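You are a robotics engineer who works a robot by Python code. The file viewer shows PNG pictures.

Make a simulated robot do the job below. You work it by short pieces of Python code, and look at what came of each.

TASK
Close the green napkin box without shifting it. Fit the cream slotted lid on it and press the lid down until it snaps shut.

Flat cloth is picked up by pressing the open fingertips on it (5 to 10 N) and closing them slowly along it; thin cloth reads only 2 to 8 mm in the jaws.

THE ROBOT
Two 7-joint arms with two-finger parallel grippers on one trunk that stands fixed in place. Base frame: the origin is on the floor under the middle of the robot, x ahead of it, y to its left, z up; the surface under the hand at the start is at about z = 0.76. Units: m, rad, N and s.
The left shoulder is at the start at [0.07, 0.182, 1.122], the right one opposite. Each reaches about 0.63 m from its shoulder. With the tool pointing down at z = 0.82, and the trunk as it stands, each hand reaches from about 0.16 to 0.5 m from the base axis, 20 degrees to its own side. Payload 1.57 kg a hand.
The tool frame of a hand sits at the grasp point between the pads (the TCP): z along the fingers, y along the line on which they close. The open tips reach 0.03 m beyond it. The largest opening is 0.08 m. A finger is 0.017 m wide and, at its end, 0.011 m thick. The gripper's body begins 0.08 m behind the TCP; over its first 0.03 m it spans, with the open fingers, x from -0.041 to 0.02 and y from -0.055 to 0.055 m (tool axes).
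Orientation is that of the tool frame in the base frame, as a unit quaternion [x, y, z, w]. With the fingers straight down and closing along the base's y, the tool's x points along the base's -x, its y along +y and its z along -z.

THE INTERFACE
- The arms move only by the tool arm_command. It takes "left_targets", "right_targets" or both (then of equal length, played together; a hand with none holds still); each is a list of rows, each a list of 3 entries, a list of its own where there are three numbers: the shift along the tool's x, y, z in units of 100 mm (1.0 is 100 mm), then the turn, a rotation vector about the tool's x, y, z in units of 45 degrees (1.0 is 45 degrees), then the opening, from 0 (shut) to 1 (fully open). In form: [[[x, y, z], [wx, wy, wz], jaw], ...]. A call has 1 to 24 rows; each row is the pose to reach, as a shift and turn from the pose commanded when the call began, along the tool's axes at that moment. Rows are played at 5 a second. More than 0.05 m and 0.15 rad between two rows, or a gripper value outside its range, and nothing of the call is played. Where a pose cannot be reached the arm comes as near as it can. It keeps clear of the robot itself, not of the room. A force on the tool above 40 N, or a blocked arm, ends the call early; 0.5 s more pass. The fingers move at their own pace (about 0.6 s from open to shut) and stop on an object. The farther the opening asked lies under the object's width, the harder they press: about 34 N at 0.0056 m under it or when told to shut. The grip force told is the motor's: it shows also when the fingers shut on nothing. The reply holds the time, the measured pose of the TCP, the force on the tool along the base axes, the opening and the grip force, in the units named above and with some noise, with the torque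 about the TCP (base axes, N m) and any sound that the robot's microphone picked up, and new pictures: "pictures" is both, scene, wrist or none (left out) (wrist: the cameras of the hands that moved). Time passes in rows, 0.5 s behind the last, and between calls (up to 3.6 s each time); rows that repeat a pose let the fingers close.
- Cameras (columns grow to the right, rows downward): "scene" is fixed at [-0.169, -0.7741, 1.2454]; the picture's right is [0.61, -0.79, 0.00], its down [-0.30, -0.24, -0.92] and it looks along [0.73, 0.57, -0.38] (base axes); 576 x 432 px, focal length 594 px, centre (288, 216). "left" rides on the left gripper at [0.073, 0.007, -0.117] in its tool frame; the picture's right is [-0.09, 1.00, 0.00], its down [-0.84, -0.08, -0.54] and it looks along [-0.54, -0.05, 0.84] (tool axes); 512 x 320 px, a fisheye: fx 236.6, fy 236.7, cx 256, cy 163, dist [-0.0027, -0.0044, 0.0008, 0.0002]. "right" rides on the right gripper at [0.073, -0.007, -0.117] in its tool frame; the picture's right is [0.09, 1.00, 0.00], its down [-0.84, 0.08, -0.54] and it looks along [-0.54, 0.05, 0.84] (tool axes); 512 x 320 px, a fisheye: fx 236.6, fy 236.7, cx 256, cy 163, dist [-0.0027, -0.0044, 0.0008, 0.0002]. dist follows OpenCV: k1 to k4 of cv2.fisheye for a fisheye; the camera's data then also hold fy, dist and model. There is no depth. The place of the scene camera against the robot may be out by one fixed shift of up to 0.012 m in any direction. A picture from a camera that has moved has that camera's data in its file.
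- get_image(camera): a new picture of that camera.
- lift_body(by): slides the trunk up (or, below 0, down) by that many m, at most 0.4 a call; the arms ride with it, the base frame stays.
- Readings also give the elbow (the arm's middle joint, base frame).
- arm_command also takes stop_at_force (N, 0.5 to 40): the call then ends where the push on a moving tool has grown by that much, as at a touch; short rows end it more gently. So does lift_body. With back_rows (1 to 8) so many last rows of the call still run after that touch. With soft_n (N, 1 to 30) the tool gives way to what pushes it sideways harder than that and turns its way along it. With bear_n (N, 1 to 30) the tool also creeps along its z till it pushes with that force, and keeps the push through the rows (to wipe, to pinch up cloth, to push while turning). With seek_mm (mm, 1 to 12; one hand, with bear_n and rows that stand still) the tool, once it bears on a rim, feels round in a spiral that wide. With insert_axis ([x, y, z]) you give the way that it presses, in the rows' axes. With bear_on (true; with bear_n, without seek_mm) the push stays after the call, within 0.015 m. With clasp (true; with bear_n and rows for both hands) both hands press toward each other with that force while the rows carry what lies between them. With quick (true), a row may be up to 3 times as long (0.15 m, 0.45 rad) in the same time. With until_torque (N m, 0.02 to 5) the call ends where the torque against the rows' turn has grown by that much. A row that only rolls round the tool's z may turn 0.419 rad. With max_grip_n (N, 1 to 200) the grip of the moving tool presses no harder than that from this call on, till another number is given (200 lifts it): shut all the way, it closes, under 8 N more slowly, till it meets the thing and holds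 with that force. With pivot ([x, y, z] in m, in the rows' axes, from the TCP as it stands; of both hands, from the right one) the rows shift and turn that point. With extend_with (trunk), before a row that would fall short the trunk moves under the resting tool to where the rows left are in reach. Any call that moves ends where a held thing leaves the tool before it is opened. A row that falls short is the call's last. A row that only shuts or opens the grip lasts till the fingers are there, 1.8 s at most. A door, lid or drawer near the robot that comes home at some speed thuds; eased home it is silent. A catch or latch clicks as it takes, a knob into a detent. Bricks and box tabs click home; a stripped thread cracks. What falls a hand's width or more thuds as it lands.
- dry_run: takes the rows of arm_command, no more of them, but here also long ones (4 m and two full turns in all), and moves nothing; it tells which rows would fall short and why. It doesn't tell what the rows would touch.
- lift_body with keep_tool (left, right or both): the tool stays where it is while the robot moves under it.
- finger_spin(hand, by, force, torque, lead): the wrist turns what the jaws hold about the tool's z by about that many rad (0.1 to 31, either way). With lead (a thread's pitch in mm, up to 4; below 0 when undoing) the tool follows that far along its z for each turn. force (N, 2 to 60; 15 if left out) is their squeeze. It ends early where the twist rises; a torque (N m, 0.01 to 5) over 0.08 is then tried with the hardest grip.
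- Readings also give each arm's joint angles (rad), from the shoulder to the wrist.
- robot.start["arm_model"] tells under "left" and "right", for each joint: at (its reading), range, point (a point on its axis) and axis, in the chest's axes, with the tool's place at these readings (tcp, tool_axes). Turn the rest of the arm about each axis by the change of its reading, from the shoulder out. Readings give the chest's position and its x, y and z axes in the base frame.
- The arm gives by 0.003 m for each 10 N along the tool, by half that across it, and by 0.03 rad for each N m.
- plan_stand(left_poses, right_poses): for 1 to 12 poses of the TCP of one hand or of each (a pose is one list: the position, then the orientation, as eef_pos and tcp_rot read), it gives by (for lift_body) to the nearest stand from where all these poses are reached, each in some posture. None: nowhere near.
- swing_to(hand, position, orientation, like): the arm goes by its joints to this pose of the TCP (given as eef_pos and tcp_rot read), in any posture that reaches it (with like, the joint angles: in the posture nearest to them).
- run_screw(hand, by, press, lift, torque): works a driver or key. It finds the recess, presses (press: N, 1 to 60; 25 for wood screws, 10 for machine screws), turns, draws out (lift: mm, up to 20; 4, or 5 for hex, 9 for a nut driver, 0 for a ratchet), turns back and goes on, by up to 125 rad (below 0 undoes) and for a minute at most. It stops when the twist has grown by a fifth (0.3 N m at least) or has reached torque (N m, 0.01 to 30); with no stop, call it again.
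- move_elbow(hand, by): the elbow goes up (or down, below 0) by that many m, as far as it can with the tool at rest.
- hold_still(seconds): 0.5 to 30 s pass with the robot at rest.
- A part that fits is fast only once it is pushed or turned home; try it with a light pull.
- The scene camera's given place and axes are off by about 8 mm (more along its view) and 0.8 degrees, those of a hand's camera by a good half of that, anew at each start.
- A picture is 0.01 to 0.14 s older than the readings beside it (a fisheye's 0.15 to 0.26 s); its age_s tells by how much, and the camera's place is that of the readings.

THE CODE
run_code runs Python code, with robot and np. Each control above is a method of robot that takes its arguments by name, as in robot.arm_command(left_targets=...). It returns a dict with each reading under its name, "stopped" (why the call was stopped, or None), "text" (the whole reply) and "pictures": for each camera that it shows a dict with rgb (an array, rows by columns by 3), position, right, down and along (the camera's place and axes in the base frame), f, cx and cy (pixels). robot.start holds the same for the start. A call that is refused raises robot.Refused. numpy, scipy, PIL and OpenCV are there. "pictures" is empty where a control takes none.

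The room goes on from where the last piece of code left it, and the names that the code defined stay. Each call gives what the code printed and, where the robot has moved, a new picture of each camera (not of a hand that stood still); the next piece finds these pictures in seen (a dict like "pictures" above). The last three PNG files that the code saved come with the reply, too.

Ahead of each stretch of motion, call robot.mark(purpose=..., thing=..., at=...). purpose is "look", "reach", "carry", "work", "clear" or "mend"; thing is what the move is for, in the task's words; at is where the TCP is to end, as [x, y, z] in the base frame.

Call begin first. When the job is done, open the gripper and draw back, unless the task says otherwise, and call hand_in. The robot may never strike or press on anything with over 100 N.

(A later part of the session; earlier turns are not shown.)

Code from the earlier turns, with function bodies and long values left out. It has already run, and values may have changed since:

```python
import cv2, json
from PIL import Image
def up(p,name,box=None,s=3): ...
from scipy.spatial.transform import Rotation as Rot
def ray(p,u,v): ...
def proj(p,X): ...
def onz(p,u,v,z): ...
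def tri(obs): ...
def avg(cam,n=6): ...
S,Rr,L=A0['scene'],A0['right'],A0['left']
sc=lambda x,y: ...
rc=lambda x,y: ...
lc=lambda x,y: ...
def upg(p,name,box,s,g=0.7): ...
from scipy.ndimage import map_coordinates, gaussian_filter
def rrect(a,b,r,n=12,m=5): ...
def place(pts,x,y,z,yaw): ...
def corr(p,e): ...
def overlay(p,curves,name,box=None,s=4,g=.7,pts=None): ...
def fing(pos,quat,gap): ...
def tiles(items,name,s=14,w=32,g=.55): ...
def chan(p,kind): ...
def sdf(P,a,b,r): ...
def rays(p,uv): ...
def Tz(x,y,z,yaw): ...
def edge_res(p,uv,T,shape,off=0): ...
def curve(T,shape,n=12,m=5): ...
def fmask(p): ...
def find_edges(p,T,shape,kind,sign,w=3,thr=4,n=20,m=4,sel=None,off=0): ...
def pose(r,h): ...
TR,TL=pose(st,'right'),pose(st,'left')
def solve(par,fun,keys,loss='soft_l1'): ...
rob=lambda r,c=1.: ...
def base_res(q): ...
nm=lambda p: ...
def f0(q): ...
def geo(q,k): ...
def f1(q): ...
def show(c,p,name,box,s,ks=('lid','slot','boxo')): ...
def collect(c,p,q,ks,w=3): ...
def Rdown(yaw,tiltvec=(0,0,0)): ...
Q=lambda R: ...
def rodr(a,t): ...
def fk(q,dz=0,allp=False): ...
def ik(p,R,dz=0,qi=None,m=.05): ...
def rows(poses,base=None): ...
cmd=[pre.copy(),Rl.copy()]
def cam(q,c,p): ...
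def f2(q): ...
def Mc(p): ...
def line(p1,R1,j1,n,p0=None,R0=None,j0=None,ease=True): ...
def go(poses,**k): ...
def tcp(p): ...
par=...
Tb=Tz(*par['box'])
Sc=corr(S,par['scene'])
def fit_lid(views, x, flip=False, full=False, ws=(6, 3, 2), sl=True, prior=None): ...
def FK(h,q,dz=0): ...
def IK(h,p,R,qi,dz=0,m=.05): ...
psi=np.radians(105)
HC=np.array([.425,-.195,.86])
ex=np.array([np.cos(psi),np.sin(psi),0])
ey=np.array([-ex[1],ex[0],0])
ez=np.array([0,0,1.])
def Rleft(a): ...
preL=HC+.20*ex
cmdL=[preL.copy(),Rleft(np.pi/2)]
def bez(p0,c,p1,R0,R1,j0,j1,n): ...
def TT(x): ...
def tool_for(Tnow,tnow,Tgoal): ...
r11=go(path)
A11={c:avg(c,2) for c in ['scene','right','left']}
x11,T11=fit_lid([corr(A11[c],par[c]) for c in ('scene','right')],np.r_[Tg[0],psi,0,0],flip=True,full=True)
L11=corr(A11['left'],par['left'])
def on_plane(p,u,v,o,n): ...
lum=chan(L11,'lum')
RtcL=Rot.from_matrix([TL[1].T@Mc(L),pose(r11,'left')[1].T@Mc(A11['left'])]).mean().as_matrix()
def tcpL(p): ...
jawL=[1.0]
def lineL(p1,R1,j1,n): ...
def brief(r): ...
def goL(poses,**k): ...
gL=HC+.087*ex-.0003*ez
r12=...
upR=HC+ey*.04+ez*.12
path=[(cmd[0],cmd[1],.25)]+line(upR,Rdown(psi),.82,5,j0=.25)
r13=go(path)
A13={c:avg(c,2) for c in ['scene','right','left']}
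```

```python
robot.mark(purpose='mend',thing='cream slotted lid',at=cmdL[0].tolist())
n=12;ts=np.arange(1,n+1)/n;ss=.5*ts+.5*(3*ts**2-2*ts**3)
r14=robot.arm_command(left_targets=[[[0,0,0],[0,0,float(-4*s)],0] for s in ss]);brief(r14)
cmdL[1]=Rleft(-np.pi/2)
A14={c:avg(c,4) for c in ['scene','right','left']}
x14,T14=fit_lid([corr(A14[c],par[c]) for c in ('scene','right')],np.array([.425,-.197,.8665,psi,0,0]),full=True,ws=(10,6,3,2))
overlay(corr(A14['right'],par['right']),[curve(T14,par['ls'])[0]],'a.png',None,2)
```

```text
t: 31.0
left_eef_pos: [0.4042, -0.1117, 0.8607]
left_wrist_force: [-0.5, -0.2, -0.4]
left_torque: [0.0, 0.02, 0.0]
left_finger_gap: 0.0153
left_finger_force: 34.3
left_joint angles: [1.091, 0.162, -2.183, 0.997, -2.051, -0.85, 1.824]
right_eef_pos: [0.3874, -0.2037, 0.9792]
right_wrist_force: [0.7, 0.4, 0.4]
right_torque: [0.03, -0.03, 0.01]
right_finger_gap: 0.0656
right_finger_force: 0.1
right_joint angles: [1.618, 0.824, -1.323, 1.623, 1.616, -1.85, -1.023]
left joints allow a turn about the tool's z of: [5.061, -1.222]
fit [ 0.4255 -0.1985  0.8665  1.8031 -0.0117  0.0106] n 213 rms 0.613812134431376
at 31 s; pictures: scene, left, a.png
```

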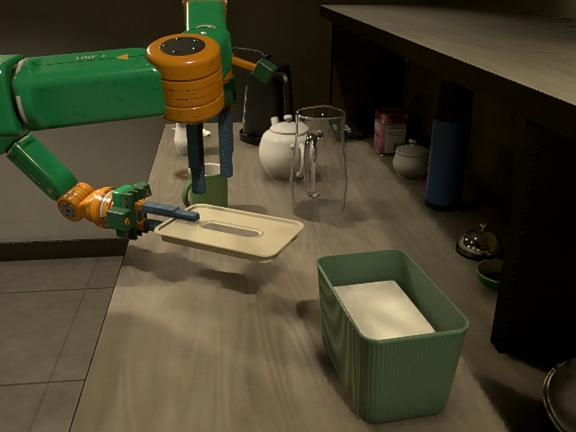

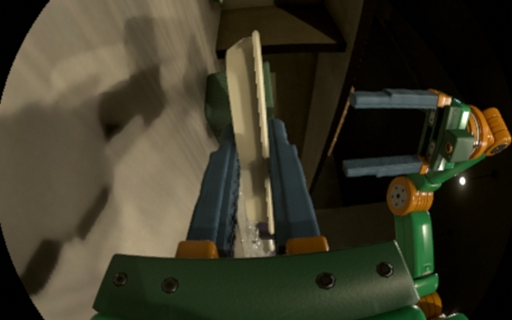

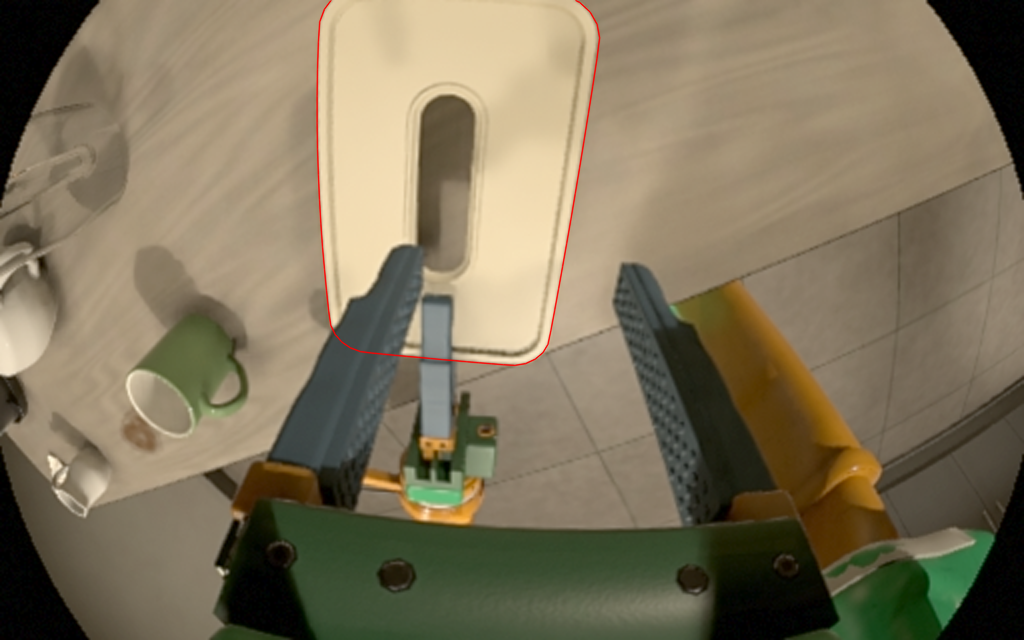

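```python
print('napkin top',tri([(Sc,393.5,280),(corr(Rr,par['right']),188,201.5),(corr(L,par['left']),80,158)][:2]),tri([(Sc,338,286),(corr(Rr,par['right']),213.5,178)]))
Tlev=Tz(*x14[:4])
gR=Tlev[0]+Tlev[1]@[0,.040,-.001]; RgR=Rdown(x14[3])
off=cmd[0]-tcp(A14['right'])[0];print(off)
robot.mark(purpose='mend',thing='cream slotted lid',at=gR.tolist())
r15=go(bez(cmd[0],gR+[0,0,.07],gR+off*[1,1,0],cmd[1],RgR,.82,.79,7))
A15={c:avg(c,2) for c in ['scene','right']}
x15,T15=fit_lid([corr(A15[c],par[c]) for c in ('scene','right')],x14.copy(),full=True)
t=tcp(A15['right']);print('tcp in lid',(t[0]-T15[0])@T15[1],T15[1].T@t[1])
```

```text
napkin top (array([ 0.475 , -0.4565,  0.8419]), [array([-0.3,  0.3]), array([-0.1,  0.3])]) (array([ 0.4148, -0.4055,  0.8412]), [array([-0.3,  0.3]), array([-0.2,  0.3])])
[-0.0014  0.001   0.0014]
t: 32.7
right_eef_pos: [0.3861, -0.2051, 0.8666]
right_tcp_rot: [0.785, -0.62, 0.002, 0.0]
right_wrist_force: [0.2, -0.1, -0.7]
right_torque: [0.01, -0.01, -0.02]
right_finger_gap: 0.0629
right_finger_force: 0.0
right_joint angles: [1.321, 0.855, -1.419, 1.66, 1.4, -1.546, -1.012]
right_elbow: [0.227, -0.3328, 1.084]
right joints allow a turn about the tool's z of: [4.014, -1.92]
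chest position: [0.0023, -0.0019, 1.1211] 
stopped None target [ 0.3852 -0.2067  0.8655]
fit [ 0.4259 -0.1983  0.8641  1.7977  0.0159  0.0182] n 127 rms 0.6421038351258854
tcp in lid [ 0.0001  0.0401 -0.0009] [[-0.9998 -0.0128  0.0165]
 [-0.0131  0.9998 -0.0179]
 [-0.0163 -0.0181 -0.9997]]
at 33 s; pictures: scene, right
```

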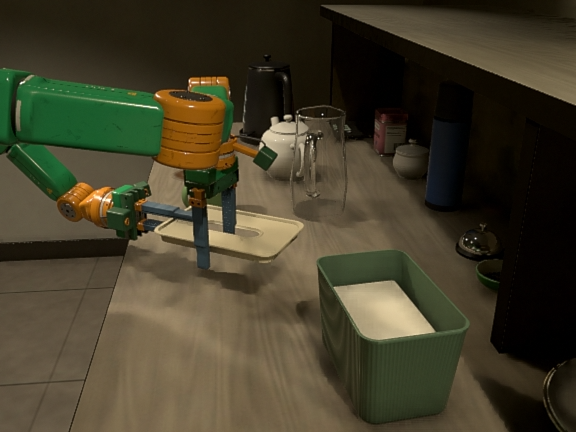

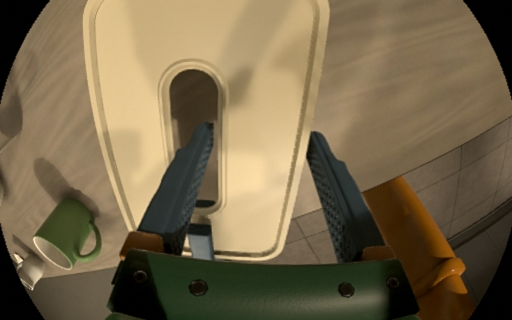

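```python
def meas(x0,cams=('scene','right'),n=3,ws=(6,3,2)):
    A={c:avg(c,n) for c in cams}
    x,T=fit_lid([corr(A[c],par[c]) for c in ('scene','right')],x0.copy(),full=True,ws=ws)
    t=tcp(A['right']);print('tcp in lid',(t[0]-T[0])@T[1],'rot',Rot.from_matrix(np.diag([-1,1,-1])@t[1].T@T[1]).as_rotvec())
    return A,x,T,t
r16=go([(cmd[0],cmd[1],0.)],max_grip_n=8)
A16,x16,T16,t16=meas(x15)
if .048<r16['right_finger_gap']<.054 and r16['right_finger_force']>4:
    r17=goL([(cmdL[0],cmdL[1],.36)])
    A17,x17,T17,t17=meas(x16)
    r=robot.hold_still(seconds=1.0);print(r['t'],r['right_finger_gap'],r['right_finger_force'])
    A18,x18,T18,t18=meas(x17)
```

```text
t: 33.8
right_eef_pos: [0.3862, -0.2053, 0.8668]
right_tcp_rot: [0.784, -0.621, 0.001, -0.001]
right_wrist_force: [-0.2, 0.0, 1.4]
right_mean force: [-0.15, -0.21, 0.21]
right_torque: [-0.02, -0.03, 0.03]
right_finger_gap: 0.0513
right_finger_force: 8.2
right_joint angles: [1.319, 0.855, -1.417, 1.66, 1.4, -1.546, -1.009]
right_elbow: [0.227, -0.3328, 1.084]
right joints allow a turn about the tool's z of: [4.014, -1.92]
chest position: [0.0022, -0.0018, 1.1211] 
stopped None target [ 0.3852 -0.2067  0.8655]
fit [ 0.4257 -0.1969  0.8654  1.8111 -0.0099 -0.0006] n 167 rms 0.41293542904588126
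tcp in lid [-0.      0.0401 -0.0012] rot [-0.0066 -0.0052  0.0087]
t: 34.4
left_eef_pos: [0.402, -0.1105, 0.8602]
left_wrist_force: [-0.6, 0.1, 0.4]
left_mean force: [0.3, -0.07, -0.25]
left_torque: [0.01, -0.01, 0.01]
left_finger_gap: 0.0294
left_finger_force: 0.0
left_joint angles: [1.093, 0.168, -2.182, 1.011, -2.047, -0.843, 1.822]
right_eef_pos: [0.3863, -0.2053, 0.8664]
right_wrist_force: [-0.3, -0.1, 0.1]
right_mean force: [-0.42, -0.14, 0.14]
right_torque: [0.01, 0.0, 0.0]
right_finger_gap: 0.0511
right_finger_force: 8.2
right_joint angles: [1.319, 0.853, -1.417, 1.656, 1.4, -1.546, -1.009]
left joints allow a turn about the tool's z of: [5.061, -1.222]
fit [ 0.4258 -0.1966  0.8647  1.8115  0.0009  0.0176] n 169 rms 0.42840610426652576
tcp in lid [-0.0001  0.0401 -0.0014] rot [0.0028 0.0135 0.0106]
35.4 0.0511 8.7
fit [ 0.4258 -0.1967  0.8648  1.8108  0.0002  0.0178] n 166 rms 0.4197357136217321
tcp in lid [-0.0001  0.0401 -0.0013] rot [0.0025 0.0137 0.0104]
at 35 s; pictures: scene, right, left
```

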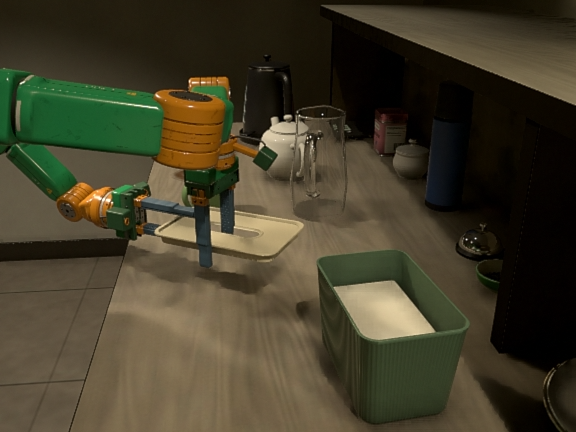

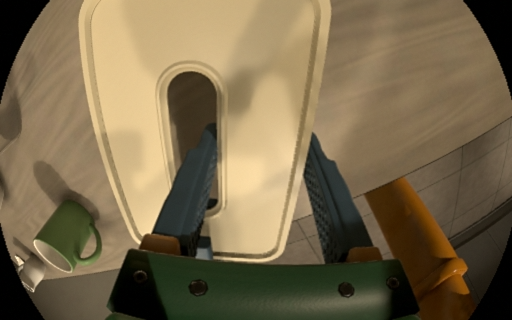

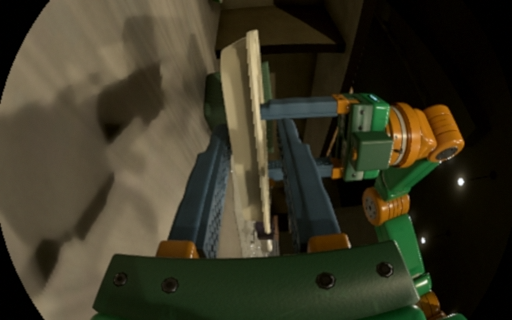

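```python
robot.mark(purpose='clear',thing='cream slotted lid',at=preL.tolist())
r19=goL(lineL(preL,cmdL[1],1.0,5))
hov=Tb[0]+Tb[1]@[0,.040,.05];Rb=Rdown(par['box'][3]-.008)
robot.mark(purpose='carry',thing='cream slotted lid',at=hov.tolist())
pa=cmd[0].copy();mid=pa+(hov-pa)*.22;mid[2]=hov[2]
r20=go(line(mid,Rdown(1.35),0,7))
def predict(Tprev,tprev,tn): 
    D=tn[1]@tprev[1].T;R=D@Tprev[1];yw=np.arctan2(R[1,0],R[0,0]);rv=(Rot.from_euler('z',-yw)*Rot.from_matrix(R)).as_rotvec()
    return np.r_[tn[0]+D@(Tprev[0]-tprev[0]),yw,rv[:2]]
A20,x20,T20,t20=meas(predict(T18,t18,cmd))
```

```text
t: 37.0
left_eef_pos: [0.3734, -0.0017, 0.8601]
left_wrist_force: [-0.1, 0.9, -0.4]
left_torque: [0.01, -0.01, -0.01]
left_finger_gap: 0.0799
left_finger_force: 0.2
left_joint angles: [1.119, 0.578, -2.225, 1.304, -2.218, -0.977, 1.791]
right_eef_pos: [0.3858, -0.205, 0.8669]
right_wrist_force: [-0.6, 0.7, 0.0]
right_torque: [-0.01, 0.01, 0.03]
right_finger_gap: 0.0511
right_finger_force: 7.7
right_joint angles: [1.318, 0.855, -1.419, 1.658, 1.398, -1.543, -1.007]
left joints allow a turn about the tool's z of: [5.061, -1.222]
t: 38.8
right_eef_pos: [0.378, -0.2627, 0.9339]
right_tcp_rot: [-0.623, 0.782, 0.0, 0.003]
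right_wrist_force: [0.4, -0.6, 0.0]
right_torque: [-0.02, 0.01, -0.02]
right_finger_gap: 0.0511
right_finger_force: 7.9
right_joint angles: [1.449, 1.037, -1.302, 1.665, 1.524, -1.735, -0.731]
right_elbow: [0.1956, -0.3594, 1.1129]
right joints allow a turn about the tool's z of: [3.665, -2.269]
chest position: [0.0027, -0.0001, 1.1225] 
stopped None target [ 0.3781 -0.2638  0.9335]
fit [ 0.4182 -0.2716  0.9353  1.3612 -0.0033  0.0007] n 176 rms 0.5570784811332965
tcp in lid [ 0.0001  0.0401 -0.0008] rot [0.0008 0.0055 0.0124]
at 39 s; pictures: scene, right, left
```

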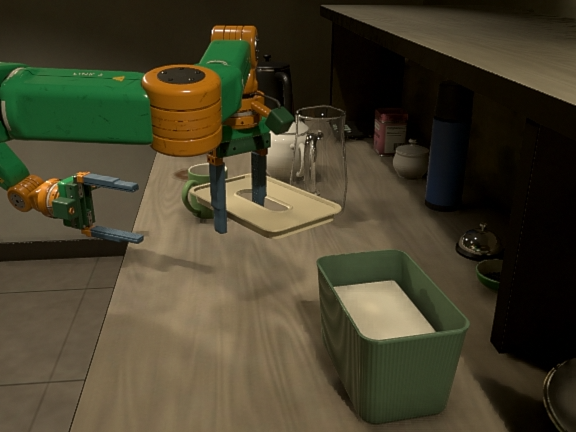

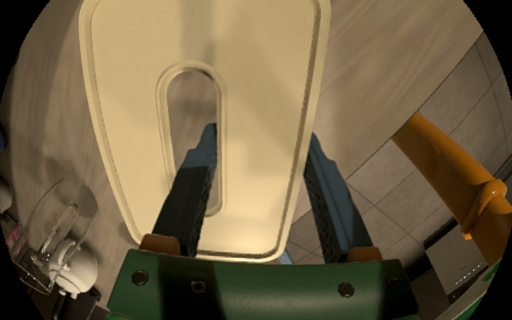

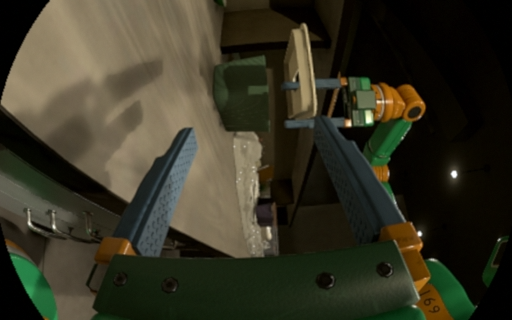

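```python
Rb=Rdown(par['box'][3]-.011)
path=line(hov,Rb,0,9)
d=robot.dry_run(right_targets=rows(path+[(hov-[0,0,.05],Rb,0)]))['text'];print(d)
if d.startswith('every'):
    r21=go(path)
    A21,x21,T21,t21=meas(predict(T20,t20,cmd),cams=('scene','right','left'),n=5)
    print('lid in box',(T21[0]-Tb[0])@Tb[1],x21[3]-par['box'][3],t21)
    overlay(corr(A21['scene'],par['scene']),[curve(T21,par['ls'])[0],curve(Tb,par['bs'])[0]],'a.png',(300,190,490,360),6)
    overlay(corr(A21['right'],par['right']),[curve(T21,par['ls'])[0],curve(Tb,par['bs'])[0]],'b.png',None,2)
    overlay(corr(A21['left'],par['left']),[curve(T21,par['ls'])[0],curve(Tb,par['bs'])[0]],'c.png',(205,40,325,150),8)
```

```text
every row is in reach
t: 41.2
right_eef_pos: [0.3537, -0.4642, 0.9339]
right_tcp_rot: [-0.426, 0.905, 0.0, -0.001]
right_wrist_force: [0.0, -0.3, -0.7]
right_torque: [-0.03, 0.02, 0.03]
right_finger_gap: 0.0511
right_finger_force: 8.1
right_joint angles: [1.459, 1.201, -1.237, 0.892, 1.393, -1.721, -1.208]
right_elbow: [0.1693, -0.3794, 1.1168]
right joints allow a turn about the tool's z of: [4.189, -1.745]
chest position: [0.0017, -0.0015, 1.1232] 
stopped None target [ 0.3532 -0.4661  0.9335]
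fit [ 0.3827 -0.4926  0.9346  0.8926 -0.0007  0.009 ] n 138 rms 0.4993260947287555
tcp in lid [ 0.0026  0.0399 -0.001 ] rot [-0.0005  0.008   0.0124]
lid in box [-0.0021  0.0004  0.0511] 0.0015114158182706339 (array([ 0.3533, -0.4656,  0.9335]), array([[-0.637 , -0.7709, -0.0004],
       [-0.7709,  0.637 , -0.0009],
       [ 0.0009, -0.0003, -1.    ]]))
at 41 s; pictures: scene, right, a.png, b.png, c.png
```

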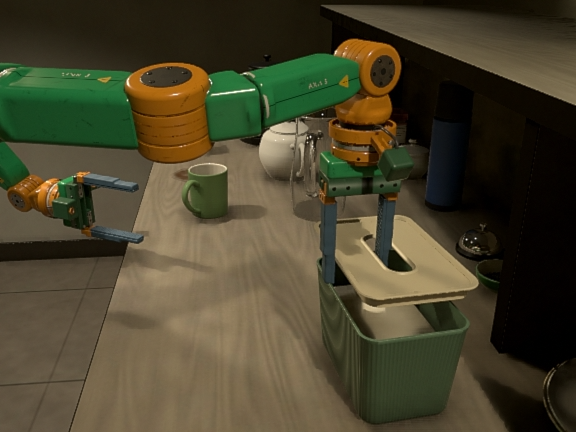

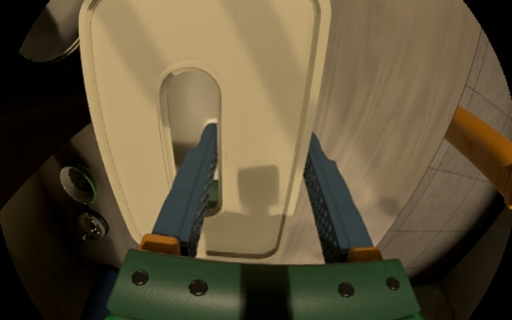

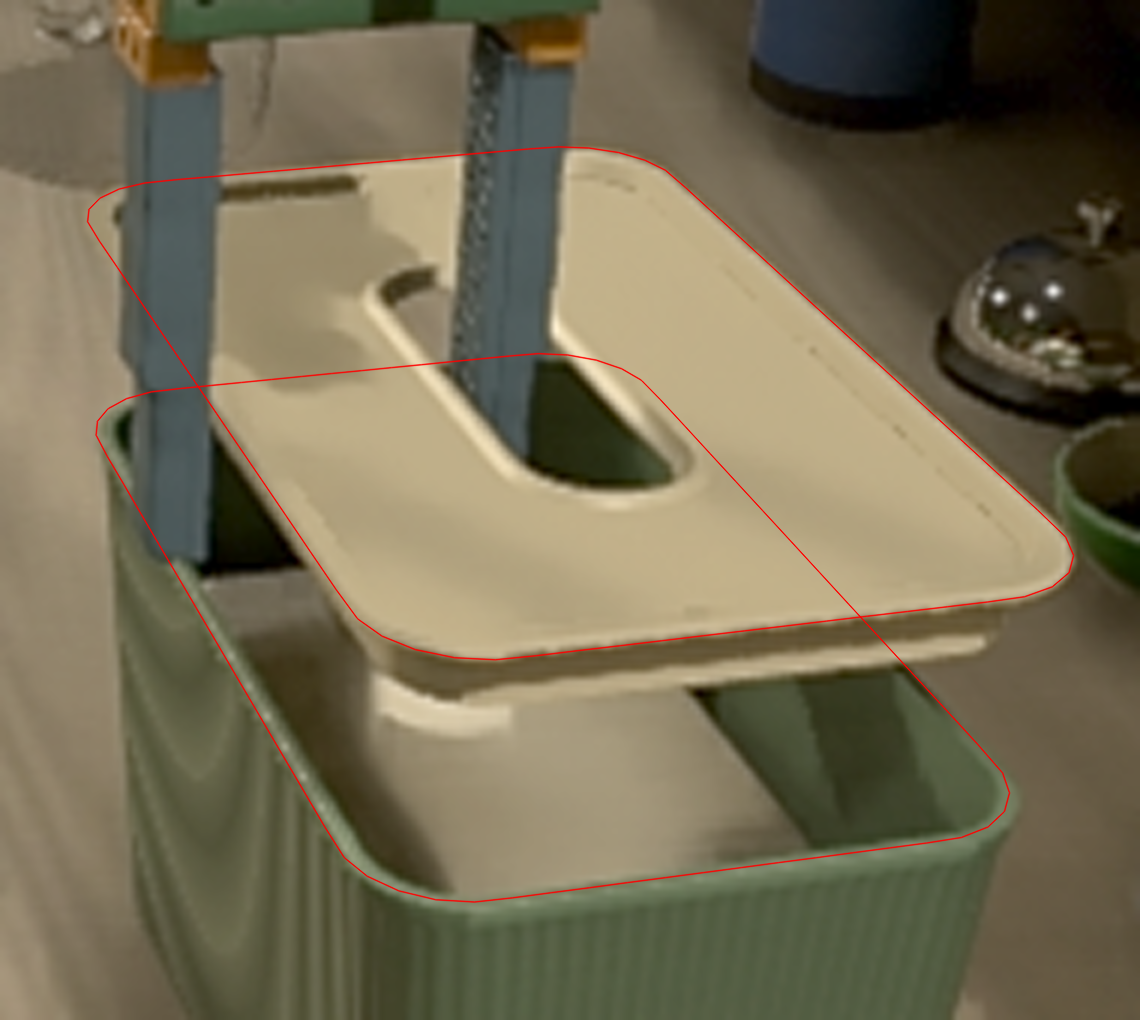

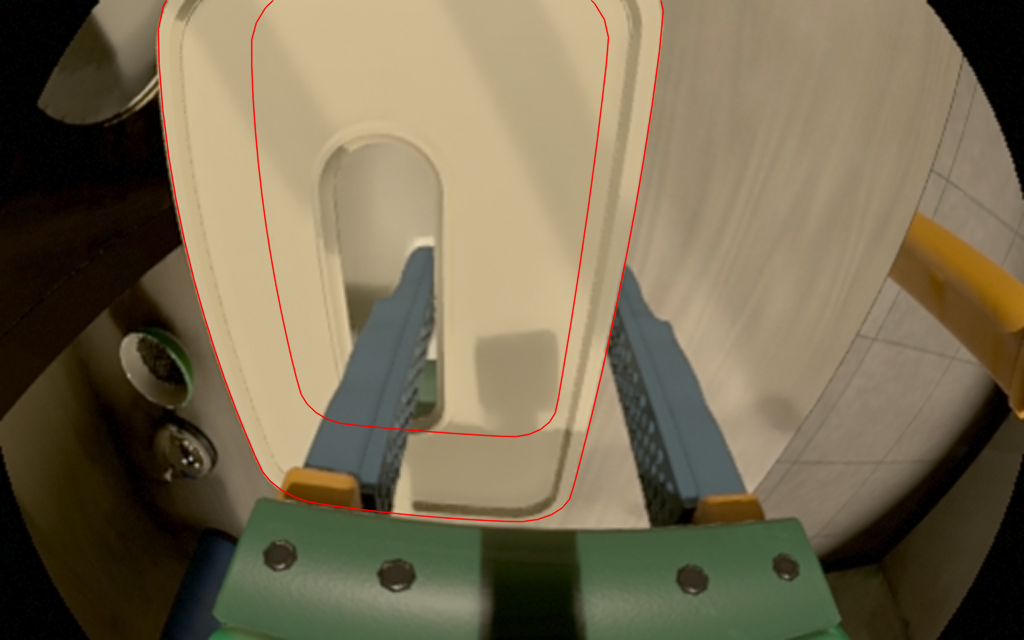

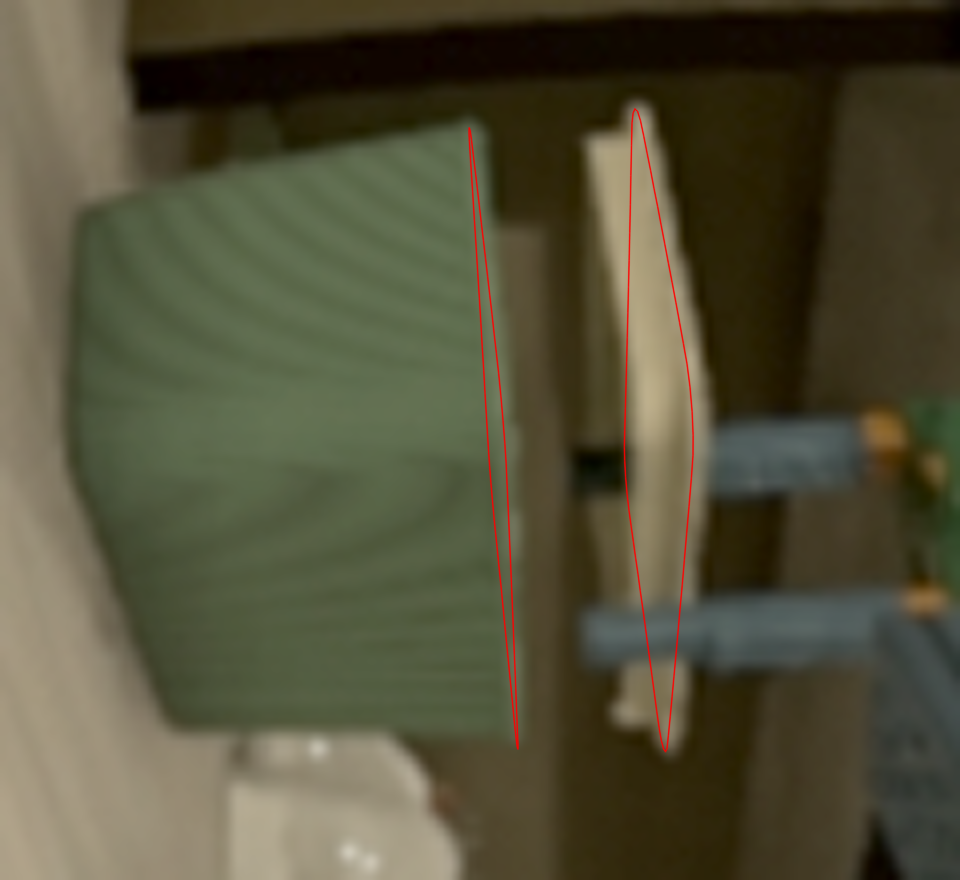

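```python
_chan=chan
def chan(p,kind):
    a=p['rgb'].astype(float)
    if kind=='grn': return gaussian_filter(a[...,1]-a[...,0],.5)
    return _chan(p,kind)
# rectified cross profiles of the rim in the first scene picture, on the plane z=0.8835
import matplotlib
```

```text
Traceback (most recent call last):
  File "code36", line 8, in <module>
    import matplotlib
ModuleNotFoundError: No module named 'matplotlib'
at 41 s; pictures: none, as the robot has not moved
```

```python
def rect(p,z,s=5000,g=.6):
    xs=np.arange(-.118,.118,1/s);ys=np.arange(.078,-.078,-1/s);X,Y=np.meshgrid(xs,ys)
    P=np.r_[Tb[0][:2],z]+np.c_[X.ravel(),Y.ravel(),0*X.ravel()]@Tb[1].T;uv=proj(p,P).astype(np.float32)
    im=cv2.remap((255*(p['rgb']/255.)**g).astype(np.uint8),uv[:,0].reshape(X.shape),uv[:,1].reshape(X.shape),cv2.INTER_CUBIC)
    px=lambda x,y:(int(round((x+.118)*s)),int(round((.078-y)*s)))
    for sg in (1,-1):
        for a in (.095,.1,.105):
            for y in (-.035,0,.035): cv2.line(im,px(sg*a,y-.002),px(sg*a,y+.002),(255,0,0),1)
        for b in (.055,.06,.065):
            for x in (-.07,0,.07): cv2.line(im,px(x-.002,sg*b),px(x+.002,sg*b),(255,0,0),1)
    return im
Image.fromarray(rect(Sc,.8825)).save('a.png')
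Image.fromarray(rect(corr(Rr,par['right']),.8825)).save('b.png')
Image.fromarray(rect(corr(A21['scene'],par['scene']),.9346)).save('c.png')
```

```text
at 41 s; pictures: a.png, b.png, c.png
```

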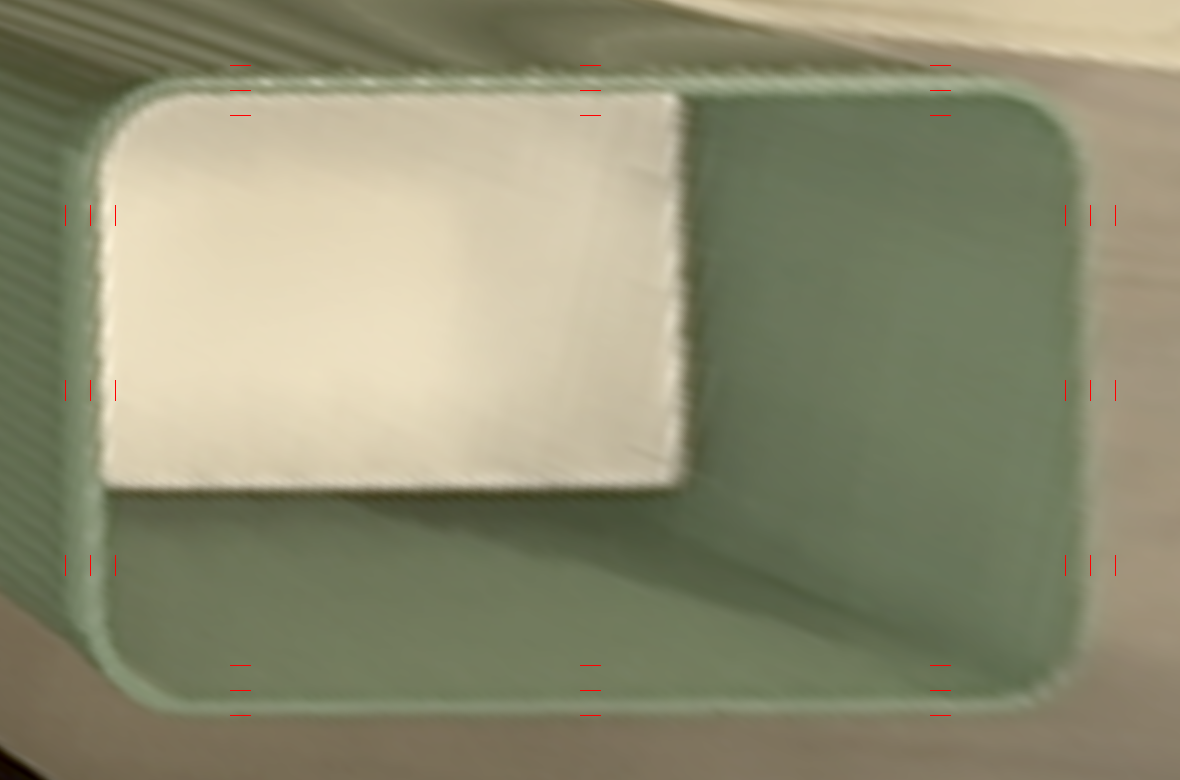

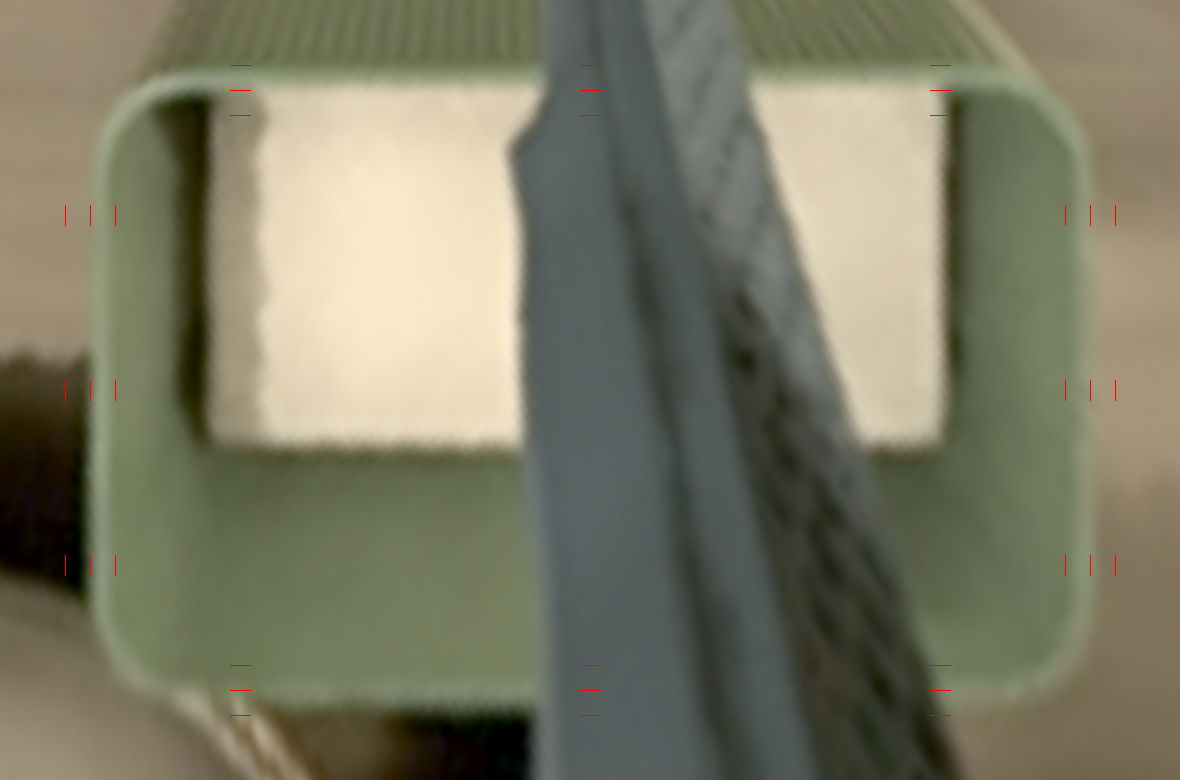

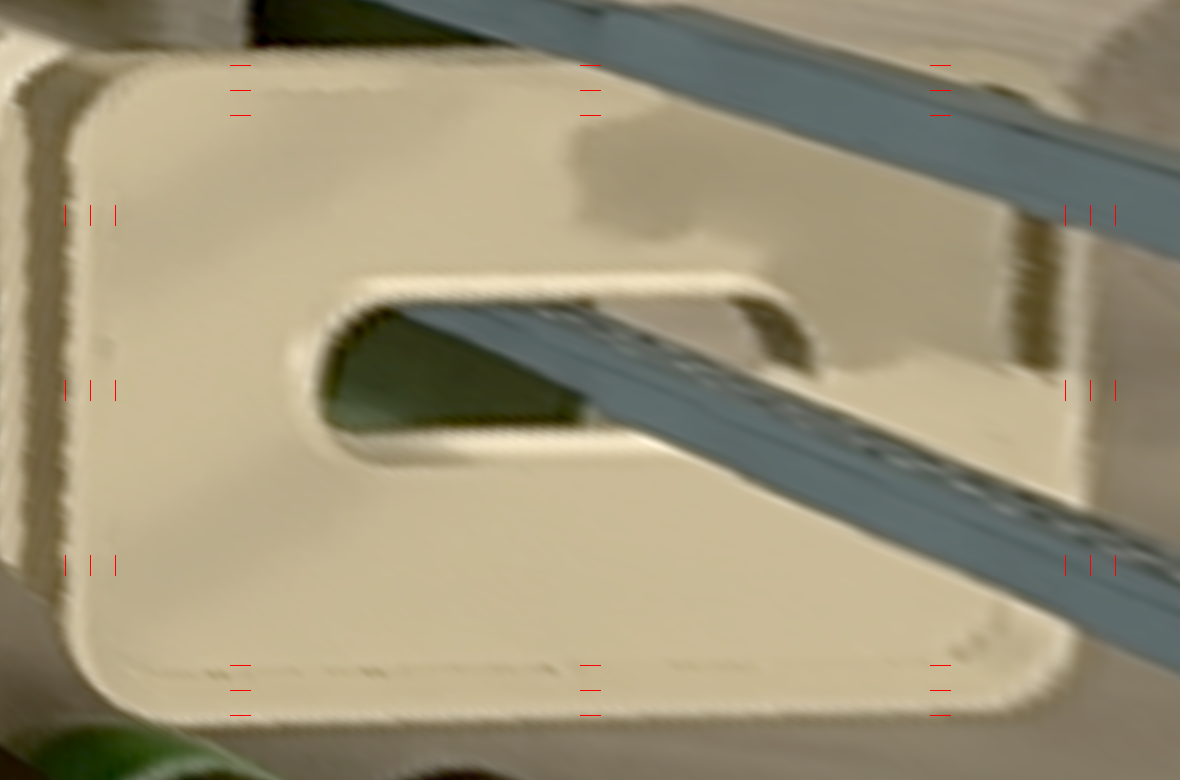

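```python
D=Rot.from_rotvec(Tb[1]@[0,-.009,-.004]).as_matrix()
seat=cmd[0]+Tb[1]@[.001,0,-.047]
robot.mark(purpose='carry',thing='cream slotted lid',at=seat.tolist())
p0=cmd[0].copy();R1=D@cmd[1]
path=line(p0+Tb[1]@[.001,.001,-.016],R1,0,3,ease=False)+line(p0+Tb[1]@[.001,0,-.031],R1,0,3,p0=p0+Tb[1]@[.001,.001,-.016],R0=R1,ease=False)
r22=go(path,stop_at_force=2.5)
A22,x22,T22,t22=meas(predict(T21,t21,cmd),cams=('scene','right','left'),n=6)
print('lid in box',(T22[0]-Tb[0])@Tb[1],x22[3]-par['box'][3],t22)
upg(A22['scene'],'a.png',(300,210,490,360),6)
upg(A22['left'],'b.png',(225,40,325,150),9)
Image.fromarray(np.hstack([A['right']['rgb'][:280,70:340] for A in (A18,A21,A22)])).resize((1620,560),Image.BICUBIC).save('c.png')
```

```text
t: 42.9
right_eef_pos: [0.353, -0.4635, 0.903]
right_tcp_rot: [-0.426, 0.905, 0.002, 0.003]
right_wrist_force: [0.3, -0.7, 0.2]
right_torque: [0.01, 0.01, 0.01]
right_finger_gap: 0.0511
right_finger_force: 8.1
right_joint angles: [1.349, 1.206, -1.237, 0.895, 1.436, -1.614, -1.206]
right_elbow: [0.1678, -0.3791, 1.1073]
right joints allow a turn about the tool's z of: [4.189, -1.745]
chest position: [0.0017, -0.0016, 1.1232] 
stopped None target [ 0.3538 -0.4653  0.9025]
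fit [ 0.3848 -0.4913  0.9031  0.8923 -0.0002  0.0004] n 172 rms 0.5847482048417085
tcp in lid [ 0.0003  0.04   -0.0007] rot [-0.0007  0.0077  0.0111]
lid in box [ 0.0002 -0.0004  0.0196] 0.0011935086153057606 (array([ 0.3538, -0.4659,  0.9023]), array([[-0.6362, -0.7715,  0.0043],
       [-0.7715,  0.6362,  0.006 ],
       [-0.0074,  0.0005, -1.    ]]))
at 43 s; pictures: scene, right, a.png, b.png, c.png
```

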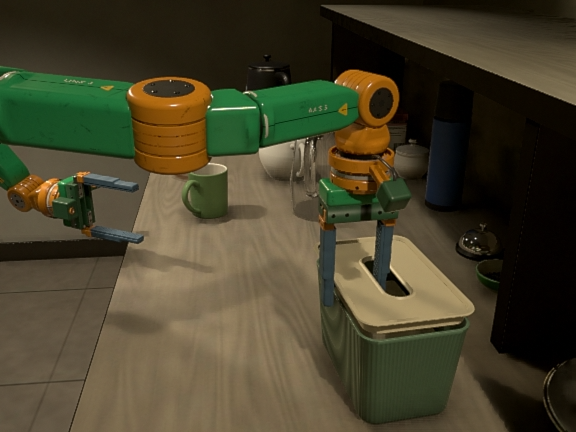

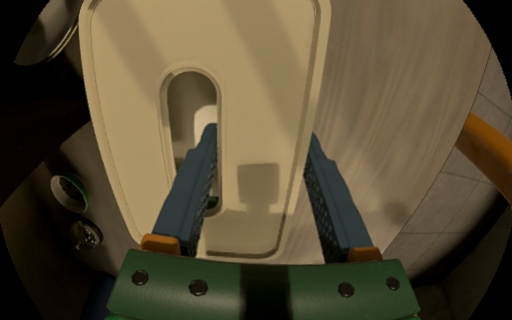

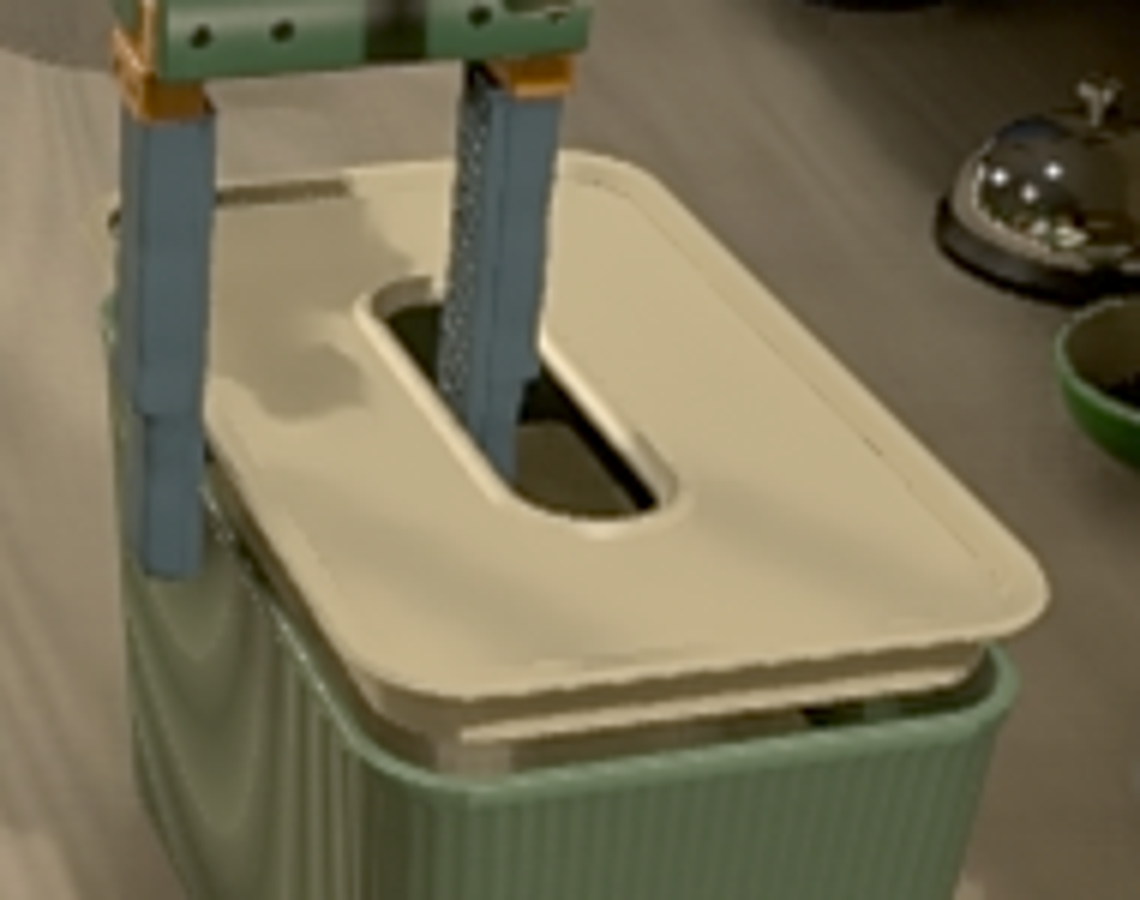

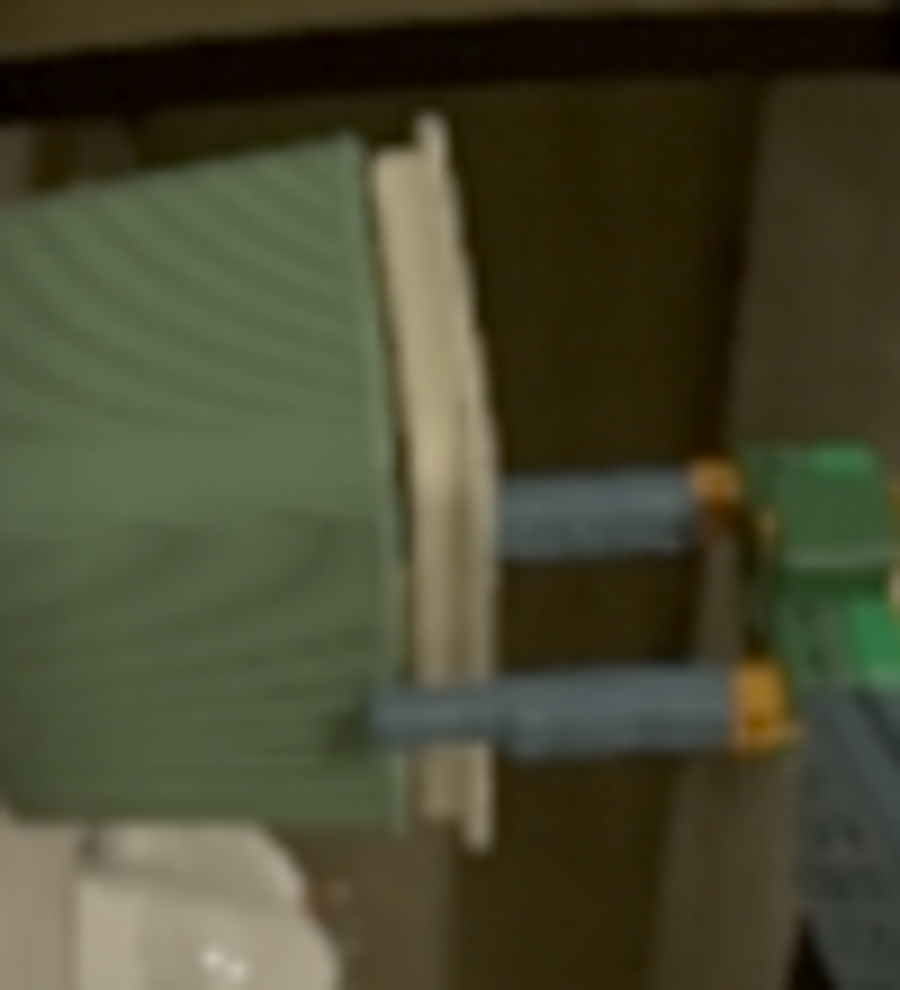

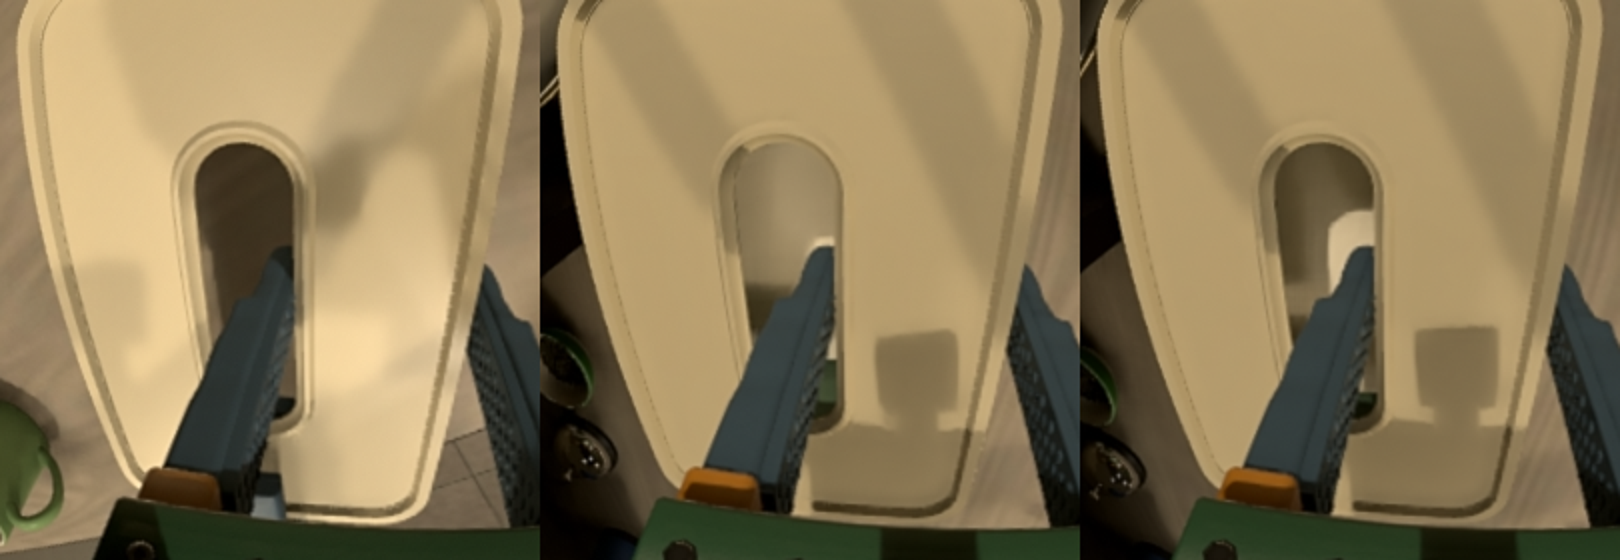

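```python
p0=cmd[0].copy();R22=cmd[1].copy()
r23=go([(p0+[0,0,-z],R22,0) for z in np.arange(1,11)*.002],stop_at_force=3)
A23,x23,T23,t23=meas(predict(T22,t22,cmd),cams=('scene','right','left'),n=6)
print('lid in box',(T23[0]-Tb[0])@Tb[1],x23[3]-par['box'][3],t23)
upg(A23['scene'],'a.png',(300,210,490,360),6)
upg(A23['left'],'b.png',(225,40,325,150),9)
```

```text
t: 45.6
right_eef_pos: [0.3539, -0.4639, 0.8858]
right_tcp_rot: [-0.425, 0.905, 0.0, 0.005]
right_wrist_force: [-0.5, -0.7, 1.3]
right_torque: [-0.05, -0.07, 0.01]
right_finger_gap: 0.0511
right_finger_force: 8.1
right_joint angles: [1.386, 1.208, -1.396, 0.89, 1.524, -1.524, -1.203]
right_elbow: [0.1672, -0.3792, 1.1069]
right joints allow a turn about the tool's z of: [4.189, -1.745]
chest position: [0.0031, -0.0013, 1.1214]
stopped in row 10 (right hand): the force on the tool changed by as much as was asked; the commanded pose now lies on the row's line, as far along as the tool got 
stopped stopped in row 10 (right hand): the force on the tool changed by as much as was asked; the commanded pose now lies on the row's line, as far along as the tool got target [ 0.3538 -0.4653  0.8825]
fit [ 0.3855 -0.4907  0.8857  0.8908 -0.0126 -0.0094] n 171 rms 0.5153367305592922
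tcp in lid [ 0.0004  0.0399 -0.0006] rot [-0.0088 -0.0044  0.0095]
lid in box [ 0.0012 -0.0006  0.0022] -0.0003431009775182181 (array([ 0.3548, -0.4653,  0.8845]), array([[-0.6361, -0.7715,  0.0061],
       [-0.7716,  0.6362,  0.0015],
       [-0.005 , -0.0038, -1.    ]]))
at 46 s; pictures: scene, right, a.png, b.png
```

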